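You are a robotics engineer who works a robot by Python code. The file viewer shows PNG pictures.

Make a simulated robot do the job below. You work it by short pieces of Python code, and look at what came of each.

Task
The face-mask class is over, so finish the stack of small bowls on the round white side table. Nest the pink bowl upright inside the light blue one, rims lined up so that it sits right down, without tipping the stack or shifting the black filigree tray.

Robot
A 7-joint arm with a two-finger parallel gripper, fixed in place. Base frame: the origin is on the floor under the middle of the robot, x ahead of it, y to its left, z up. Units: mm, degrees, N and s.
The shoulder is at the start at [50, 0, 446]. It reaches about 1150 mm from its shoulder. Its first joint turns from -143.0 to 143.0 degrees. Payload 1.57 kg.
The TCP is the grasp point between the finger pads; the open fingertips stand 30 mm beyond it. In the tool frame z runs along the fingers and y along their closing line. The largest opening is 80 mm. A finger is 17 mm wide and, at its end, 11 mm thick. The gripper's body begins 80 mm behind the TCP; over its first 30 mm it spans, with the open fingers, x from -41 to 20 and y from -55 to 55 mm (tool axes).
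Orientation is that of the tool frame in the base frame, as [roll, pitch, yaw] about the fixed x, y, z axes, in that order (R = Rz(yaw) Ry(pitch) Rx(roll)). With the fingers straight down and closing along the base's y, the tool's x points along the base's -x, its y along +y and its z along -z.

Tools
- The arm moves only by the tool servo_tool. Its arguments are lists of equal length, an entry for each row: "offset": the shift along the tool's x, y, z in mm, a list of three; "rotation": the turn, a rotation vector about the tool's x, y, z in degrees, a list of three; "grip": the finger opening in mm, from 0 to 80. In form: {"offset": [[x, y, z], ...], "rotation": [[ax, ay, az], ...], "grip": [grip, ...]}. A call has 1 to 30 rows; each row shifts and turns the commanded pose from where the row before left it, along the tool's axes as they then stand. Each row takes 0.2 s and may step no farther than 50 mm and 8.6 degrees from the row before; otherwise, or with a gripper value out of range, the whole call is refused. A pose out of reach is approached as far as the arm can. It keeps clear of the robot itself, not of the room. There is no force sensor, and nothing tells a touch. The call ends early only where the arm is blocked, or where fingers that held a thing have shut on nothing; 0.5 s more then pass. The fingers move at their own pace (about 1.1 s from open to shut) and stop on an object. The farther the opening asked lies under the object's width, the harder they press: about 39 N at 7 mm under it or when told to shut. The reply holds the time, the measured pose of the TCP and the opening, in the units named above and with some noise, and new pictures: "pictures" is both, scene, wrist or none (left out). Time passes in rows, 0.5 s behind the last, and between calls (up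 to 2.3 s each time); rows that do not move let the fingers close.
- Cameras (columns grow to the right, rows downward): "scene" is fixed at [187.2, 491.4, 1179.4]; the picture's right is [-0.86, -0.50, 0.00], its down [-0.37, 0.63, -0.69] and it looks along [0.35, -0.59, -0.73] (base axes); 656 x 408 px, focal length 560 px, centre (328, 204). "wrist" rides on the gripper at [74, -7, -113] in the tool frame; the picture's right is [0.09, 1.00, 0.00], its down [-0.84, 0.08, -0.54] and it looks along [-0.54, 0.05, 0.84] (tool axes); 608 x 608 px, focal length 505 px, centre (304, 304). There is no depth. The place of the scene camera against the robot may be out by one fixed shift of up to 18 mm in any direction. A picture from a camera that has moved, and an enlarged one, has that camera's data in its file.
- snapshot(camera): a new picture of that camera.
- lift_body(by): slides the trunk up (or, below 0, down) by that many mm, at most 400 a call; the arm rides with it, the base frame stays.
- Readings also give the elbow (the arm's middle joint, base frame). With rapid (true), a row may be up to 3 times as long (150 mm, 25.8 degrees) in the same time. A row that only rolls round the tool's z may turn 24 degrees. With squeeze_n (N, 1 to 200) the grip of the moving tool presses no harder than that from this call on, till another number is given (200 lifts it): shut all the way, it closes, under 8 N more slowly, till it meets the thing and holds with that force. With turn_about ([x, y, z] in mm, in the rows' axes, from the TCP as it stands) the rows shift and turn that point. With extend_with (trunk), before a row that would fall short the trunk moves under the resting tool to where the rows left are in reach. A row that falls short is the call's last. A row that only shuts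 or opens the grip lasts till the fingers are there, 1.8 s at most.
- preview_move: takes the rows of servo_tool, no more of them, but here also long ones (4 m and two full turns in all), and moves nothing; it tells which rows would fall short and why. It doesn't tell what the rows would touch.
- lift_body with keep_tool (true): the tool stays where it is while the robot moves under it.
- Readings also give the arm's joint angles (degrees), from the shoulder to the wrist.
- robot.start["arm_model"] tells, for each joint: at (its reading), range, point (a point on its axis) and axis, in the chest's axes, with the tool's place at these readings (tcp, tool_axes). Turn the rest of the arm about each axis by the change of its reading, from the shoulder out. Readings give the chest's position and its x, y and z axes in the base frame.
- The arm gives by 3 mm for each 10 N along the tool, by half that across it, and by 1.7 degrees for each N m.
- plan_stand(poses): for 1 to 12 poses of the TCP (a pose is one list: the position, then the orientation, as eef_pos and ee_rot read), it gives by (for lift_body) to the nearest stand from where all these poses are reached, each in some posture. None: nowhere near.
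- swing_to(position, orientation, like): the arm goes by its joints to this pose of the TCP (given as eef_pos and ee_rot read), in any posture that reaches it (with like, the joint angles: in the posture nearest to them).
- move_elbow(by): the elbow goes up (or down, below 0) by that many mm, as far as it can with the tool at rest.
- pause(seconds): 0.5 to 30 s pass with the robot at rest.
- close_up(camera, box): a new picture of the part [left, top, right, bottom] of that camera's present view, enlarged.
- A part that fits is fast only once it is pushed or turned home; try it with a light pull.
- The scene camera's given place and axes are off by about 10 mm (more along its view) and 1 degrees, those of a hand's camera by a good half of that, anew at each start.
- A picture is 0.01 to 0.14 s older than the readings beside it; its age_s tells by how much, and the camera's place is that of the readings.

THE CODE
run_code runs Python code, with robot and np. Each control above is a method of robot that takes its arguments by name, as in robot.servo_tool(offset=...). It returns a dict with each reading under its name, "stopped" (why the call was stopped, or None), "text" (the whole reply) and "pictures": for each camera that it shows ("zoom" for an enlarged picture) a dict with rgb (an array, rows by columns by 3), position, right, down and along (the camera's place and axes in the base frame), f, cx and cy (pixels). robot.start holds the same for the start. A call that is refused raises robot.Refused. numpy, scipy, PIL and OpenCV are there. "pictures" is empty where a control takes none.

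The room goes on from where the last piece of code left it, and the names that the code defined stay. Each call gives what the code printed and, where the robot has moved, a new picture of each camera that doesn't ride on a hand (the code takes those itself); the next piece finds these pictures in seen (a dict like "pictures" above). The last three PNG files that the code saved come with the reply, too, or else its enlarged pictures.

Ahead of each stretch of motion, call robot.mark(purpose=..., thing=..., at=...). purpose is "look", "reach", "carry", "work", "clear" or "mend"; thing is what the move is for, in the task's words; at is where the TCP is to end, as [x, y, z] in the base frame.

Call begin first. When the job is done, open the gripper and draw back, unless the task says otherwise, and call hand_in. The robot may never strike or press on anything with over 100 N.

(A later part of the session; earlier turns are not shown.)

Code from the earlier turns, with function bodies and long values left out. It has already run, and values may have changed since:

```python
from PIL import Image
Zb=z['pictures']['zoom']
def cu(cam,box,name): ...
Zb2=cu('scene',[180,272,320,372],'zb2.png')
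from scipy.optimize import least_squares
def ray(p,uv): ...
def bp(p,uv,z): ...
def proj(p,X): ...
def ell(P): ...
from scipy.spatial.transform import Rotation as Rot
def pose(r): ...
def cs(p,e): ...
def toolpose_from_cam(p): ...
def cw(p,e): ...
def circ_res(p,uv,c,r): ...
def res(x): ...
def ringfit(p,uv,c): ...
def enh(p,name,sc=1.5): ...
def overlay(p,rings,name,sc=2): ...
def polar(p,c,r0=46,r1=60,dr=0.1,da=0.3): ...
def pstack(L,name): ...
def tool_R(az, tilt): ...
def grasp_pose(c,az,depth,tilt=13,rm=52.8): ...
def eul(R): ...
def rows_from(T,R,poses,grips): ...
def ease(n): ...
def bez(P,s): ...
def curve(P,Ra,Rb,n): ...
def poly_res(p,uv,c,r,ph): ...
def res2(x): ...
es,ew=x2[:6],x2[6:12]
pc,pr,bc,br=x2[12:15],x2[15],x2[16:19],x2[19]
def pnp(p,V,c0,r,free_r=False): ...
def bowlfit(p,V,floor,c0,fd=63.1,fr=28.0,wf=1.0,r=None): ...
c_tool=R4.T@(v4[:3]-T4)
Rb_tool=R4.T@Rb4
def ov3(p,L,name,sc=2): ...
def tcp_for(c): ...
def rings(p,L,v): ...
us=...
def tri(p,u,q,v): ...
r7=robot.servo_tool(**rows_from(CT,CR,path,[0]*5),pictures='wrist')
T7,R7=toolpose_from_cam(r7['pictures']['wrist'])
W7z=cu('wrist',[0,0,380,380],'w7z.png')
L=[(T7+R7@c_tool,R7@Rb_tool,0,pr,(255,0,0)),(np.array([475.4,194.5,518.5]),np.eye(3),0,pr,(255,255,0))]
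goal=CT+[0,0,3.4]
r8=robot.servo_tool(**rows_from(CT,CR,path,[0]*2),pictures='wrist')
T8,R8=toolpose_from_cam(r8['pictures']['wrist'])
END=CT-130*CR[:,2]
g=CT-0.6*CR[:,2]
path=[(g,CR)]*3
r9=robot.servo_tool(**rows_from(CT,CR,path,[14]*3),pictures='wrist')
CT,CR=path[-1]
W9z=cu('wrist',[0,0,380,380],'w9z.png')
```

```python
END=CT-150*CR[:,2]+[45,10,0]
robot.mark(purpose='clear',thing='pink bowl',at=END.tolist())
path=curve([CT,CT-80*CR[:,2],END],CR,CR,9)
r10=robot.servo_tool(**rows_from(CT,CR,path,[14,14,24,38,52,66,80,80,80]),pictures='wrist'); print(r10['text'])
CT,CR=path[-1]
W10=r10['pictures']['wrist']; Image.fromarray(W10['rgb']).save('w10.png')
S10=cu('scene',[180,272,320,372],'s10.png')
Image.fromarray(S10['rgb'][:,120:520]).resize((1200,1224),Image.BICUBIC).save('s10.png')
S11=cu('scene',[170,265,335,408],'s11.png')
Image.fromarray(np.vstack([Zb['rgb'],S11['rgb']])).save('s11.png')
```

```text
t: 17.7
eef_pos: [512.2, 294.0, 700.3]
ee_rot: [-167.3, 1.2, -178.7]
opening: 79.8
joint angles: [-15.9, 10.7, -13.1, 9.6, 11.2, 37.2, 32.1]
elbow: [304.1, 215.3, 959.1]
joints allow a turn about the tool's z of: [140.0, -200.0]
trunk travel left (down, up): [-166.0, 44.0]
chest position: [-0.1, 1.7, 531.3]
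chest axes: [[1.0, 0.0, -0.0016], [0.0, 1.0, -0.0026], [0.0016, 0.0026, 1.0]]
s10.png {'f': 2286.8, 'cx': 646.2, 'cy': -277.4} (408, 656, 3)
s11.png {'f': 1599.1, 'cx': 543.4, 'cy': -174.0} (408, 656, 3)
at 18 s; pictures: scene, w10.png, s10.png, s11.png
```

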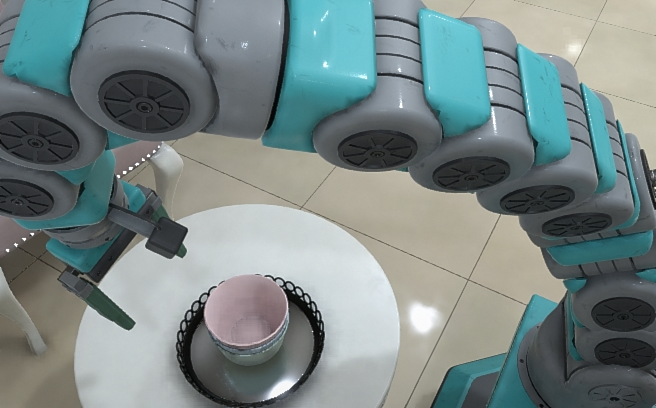

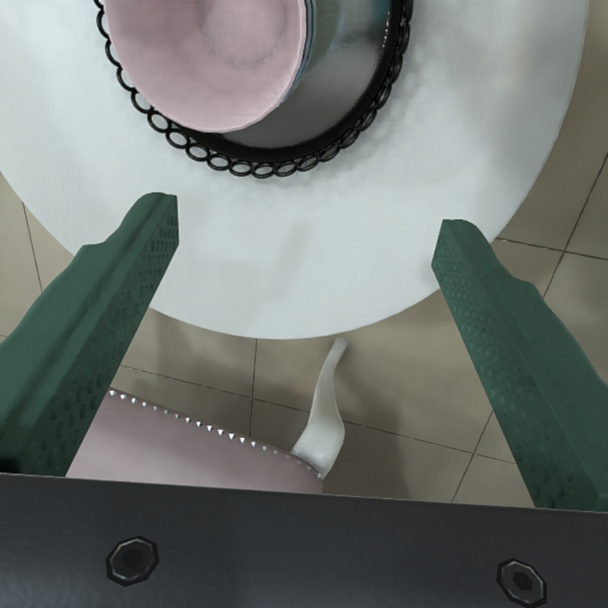

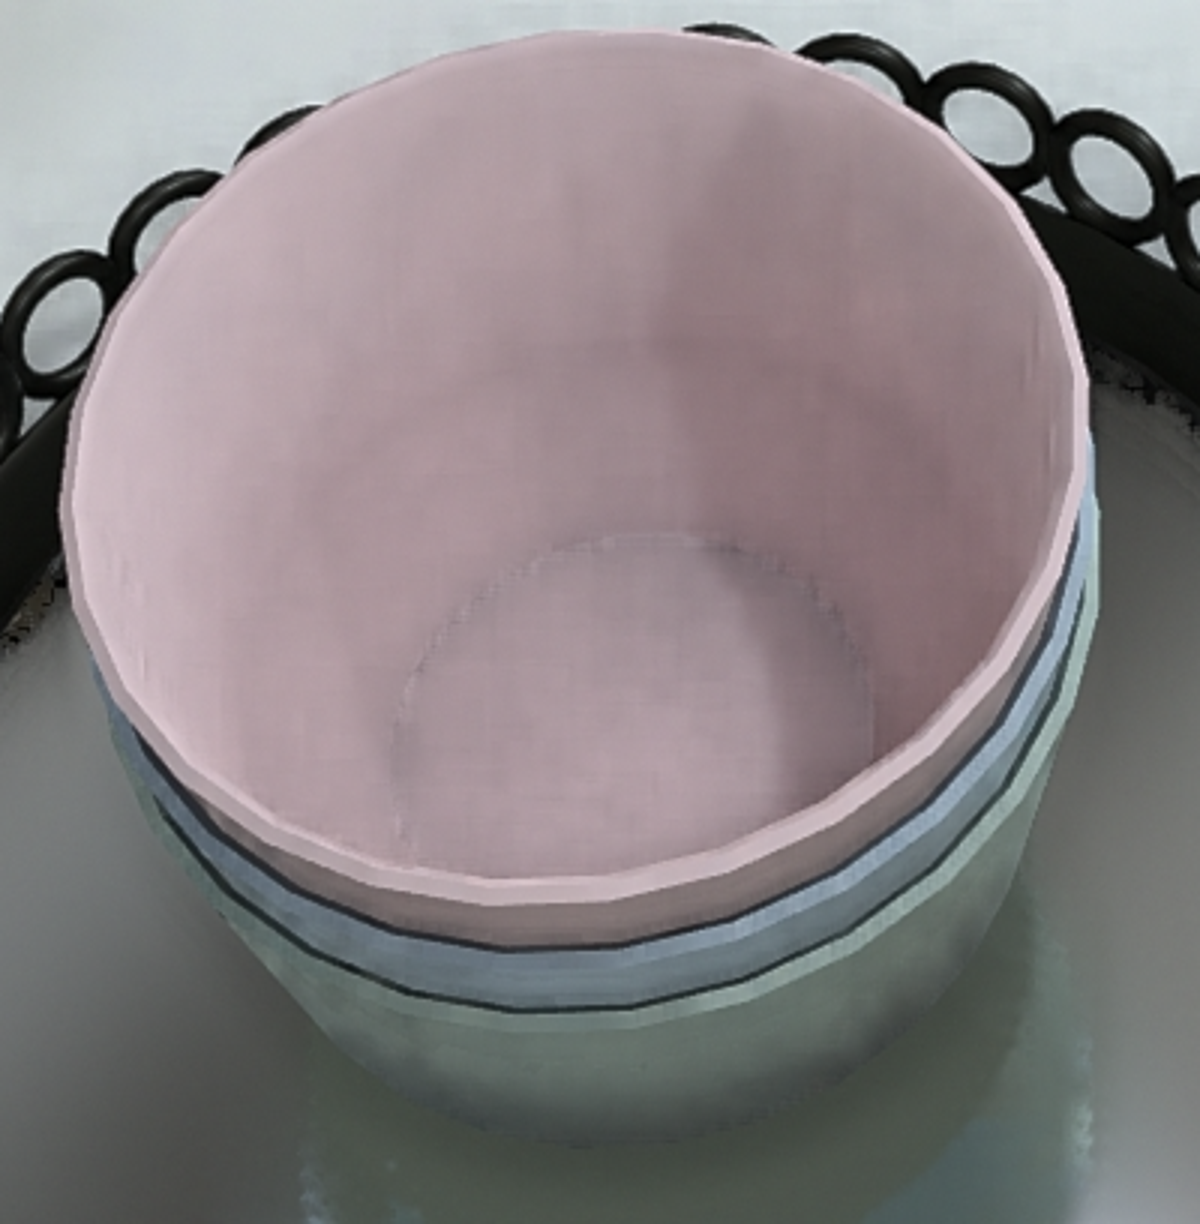

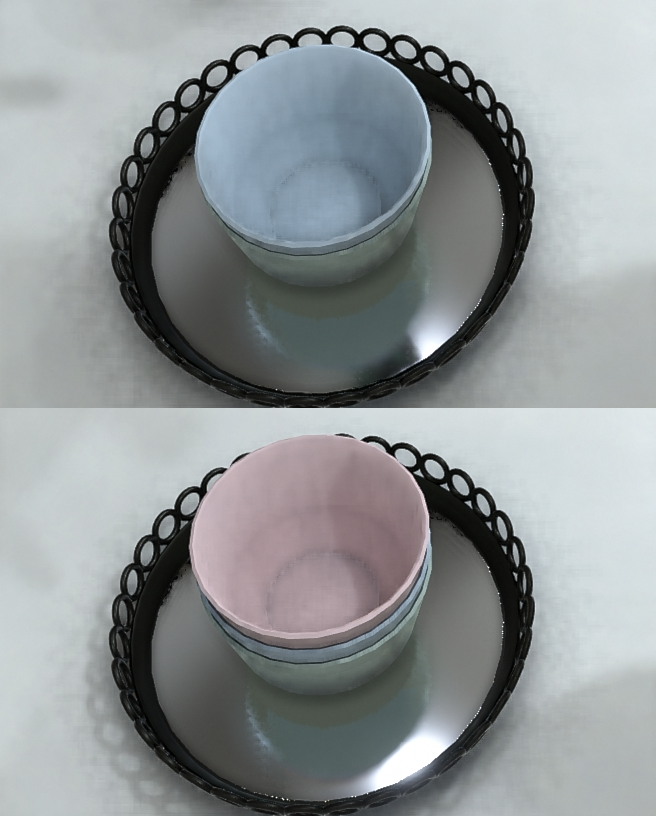

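```python
S12=cu('scene',[200,305,300,373],'s12.png')
Image.fromarray(S12['rgb']).resize((1312,816),Image.BICUBIC).save('s12.png')
W12=cu('wrist',[225,0,345,120],'w12.png')
Image.fromarray(W12['rgb']).resize((1216,1216),Image.BICUBIC).save('w12.png')
Image.fromarray(W9z['rgb'][10:410,160:560]).resize((1200,1200),Image.BICUBIC).save('w9.png')
up=np.array([(60,508),(72,605),(113,700),(178,783),(268,846),(373,887),(483,904),(603,902),(720,877),(830,829),(926,758),(1003,671),(1058,573),(1087,472),(1089,380),(1066,289),(1018,203),(952,136),(868,82),(775,46),(675,29),(572,31),(470,50)])/3+[120,0]
Xb=bp(cs(Zb2,es),us,519.5)
def f(v):
    return (proj(cs(S10,es),Rot.from_rotvec(np.radians(v[3:])).apply(Xb-bc)+bc+v[:3])-up).ravel()
s=least_squares(f,np.zeros(6)); print(s.x,s.fun.std())
s=least_squares(lambda v:f(np.r_[0,0,v[0],0,0,v[1]]),np.zeros(2)); print(s.x,s.fun.std())
```

```text
s12.png {'f': 3362.9, 'cx': 796.0, 'cy': -606.0} (408, 656, 3)
w12.png {'f': 2559.9, 'cx': 400.3, 'cy': 1540.3} (608, 608, 3)
[ 0.7  -0.64 13.88  0.37 -0.5   0.22] 0.40989364889310254
[15.28  0.06] 0.6371737015465753
at 18 s; pictures: s12.png, w12.png, w9.png
```

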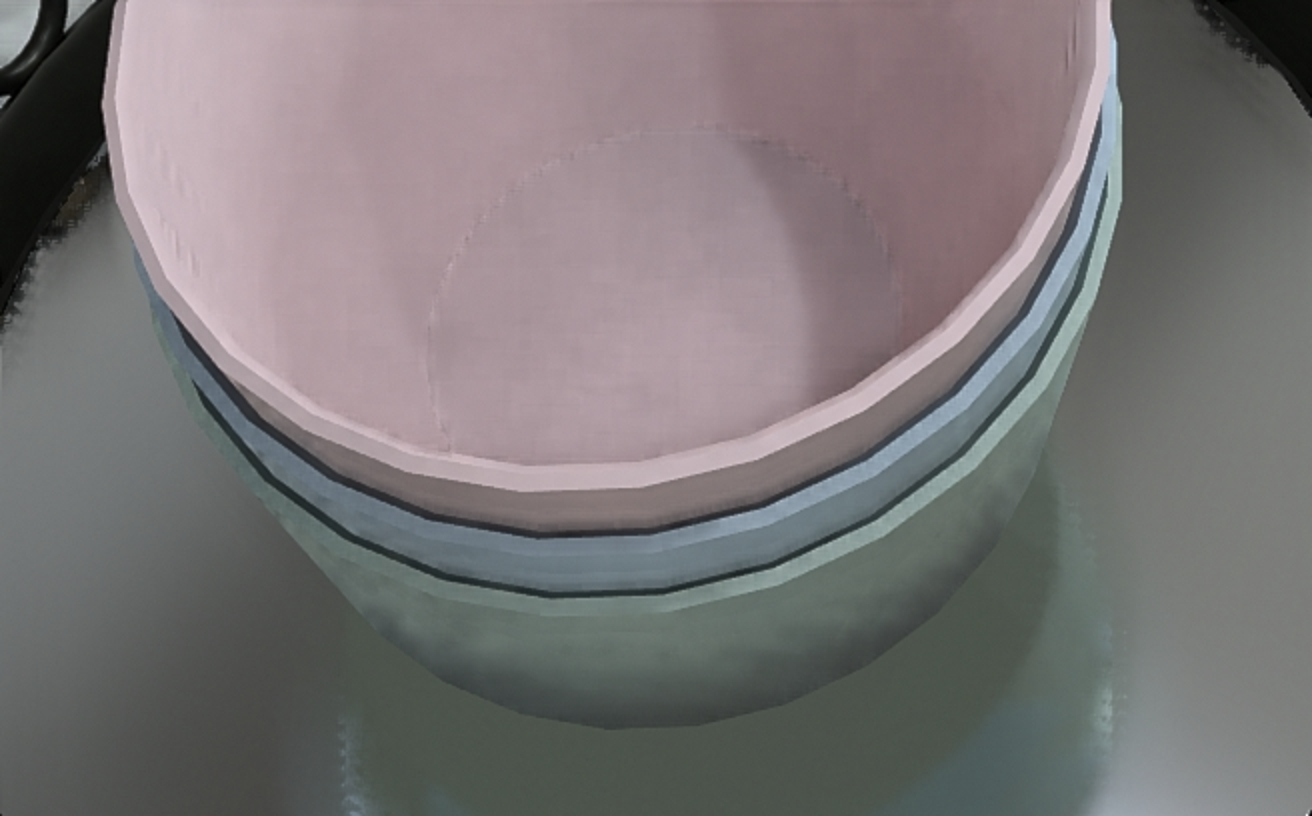

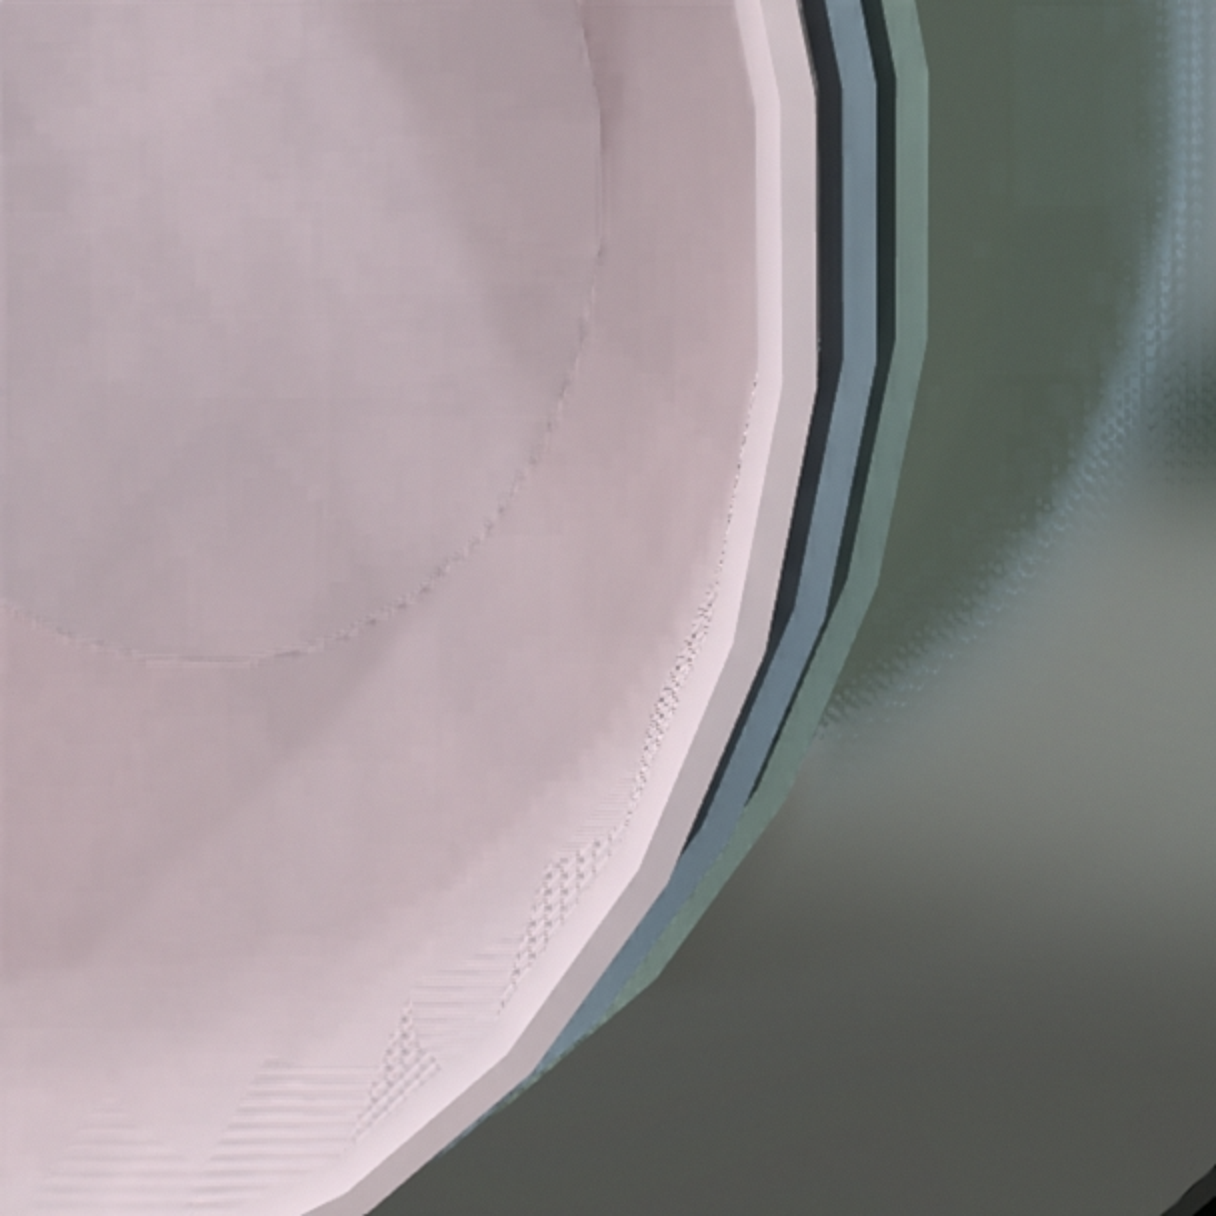

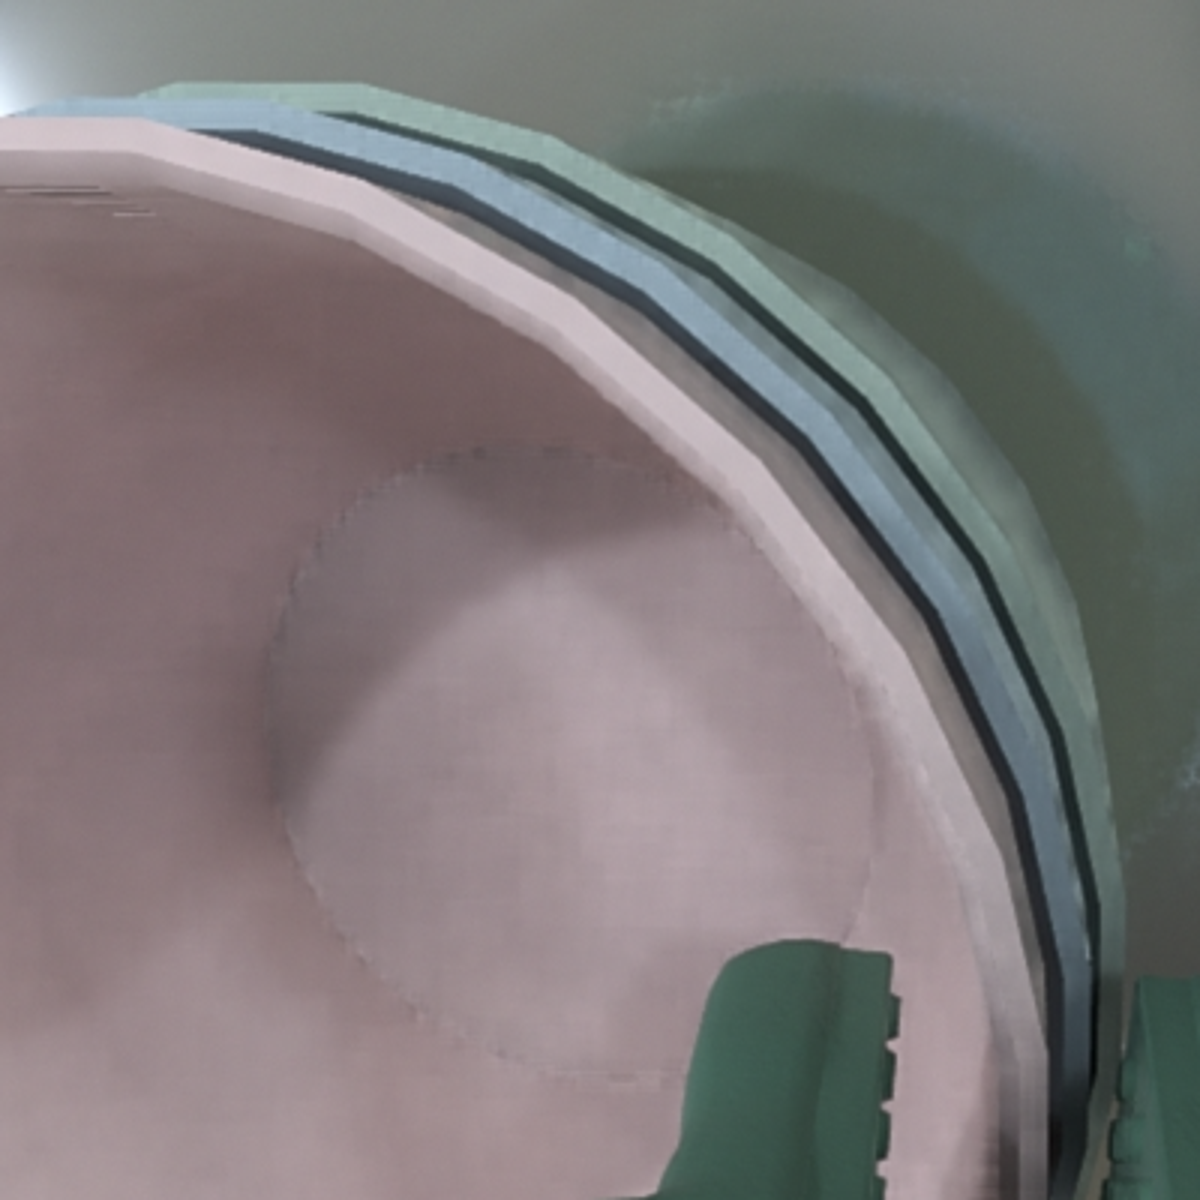

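Request:
hand_in()

```text
Handed in.
```

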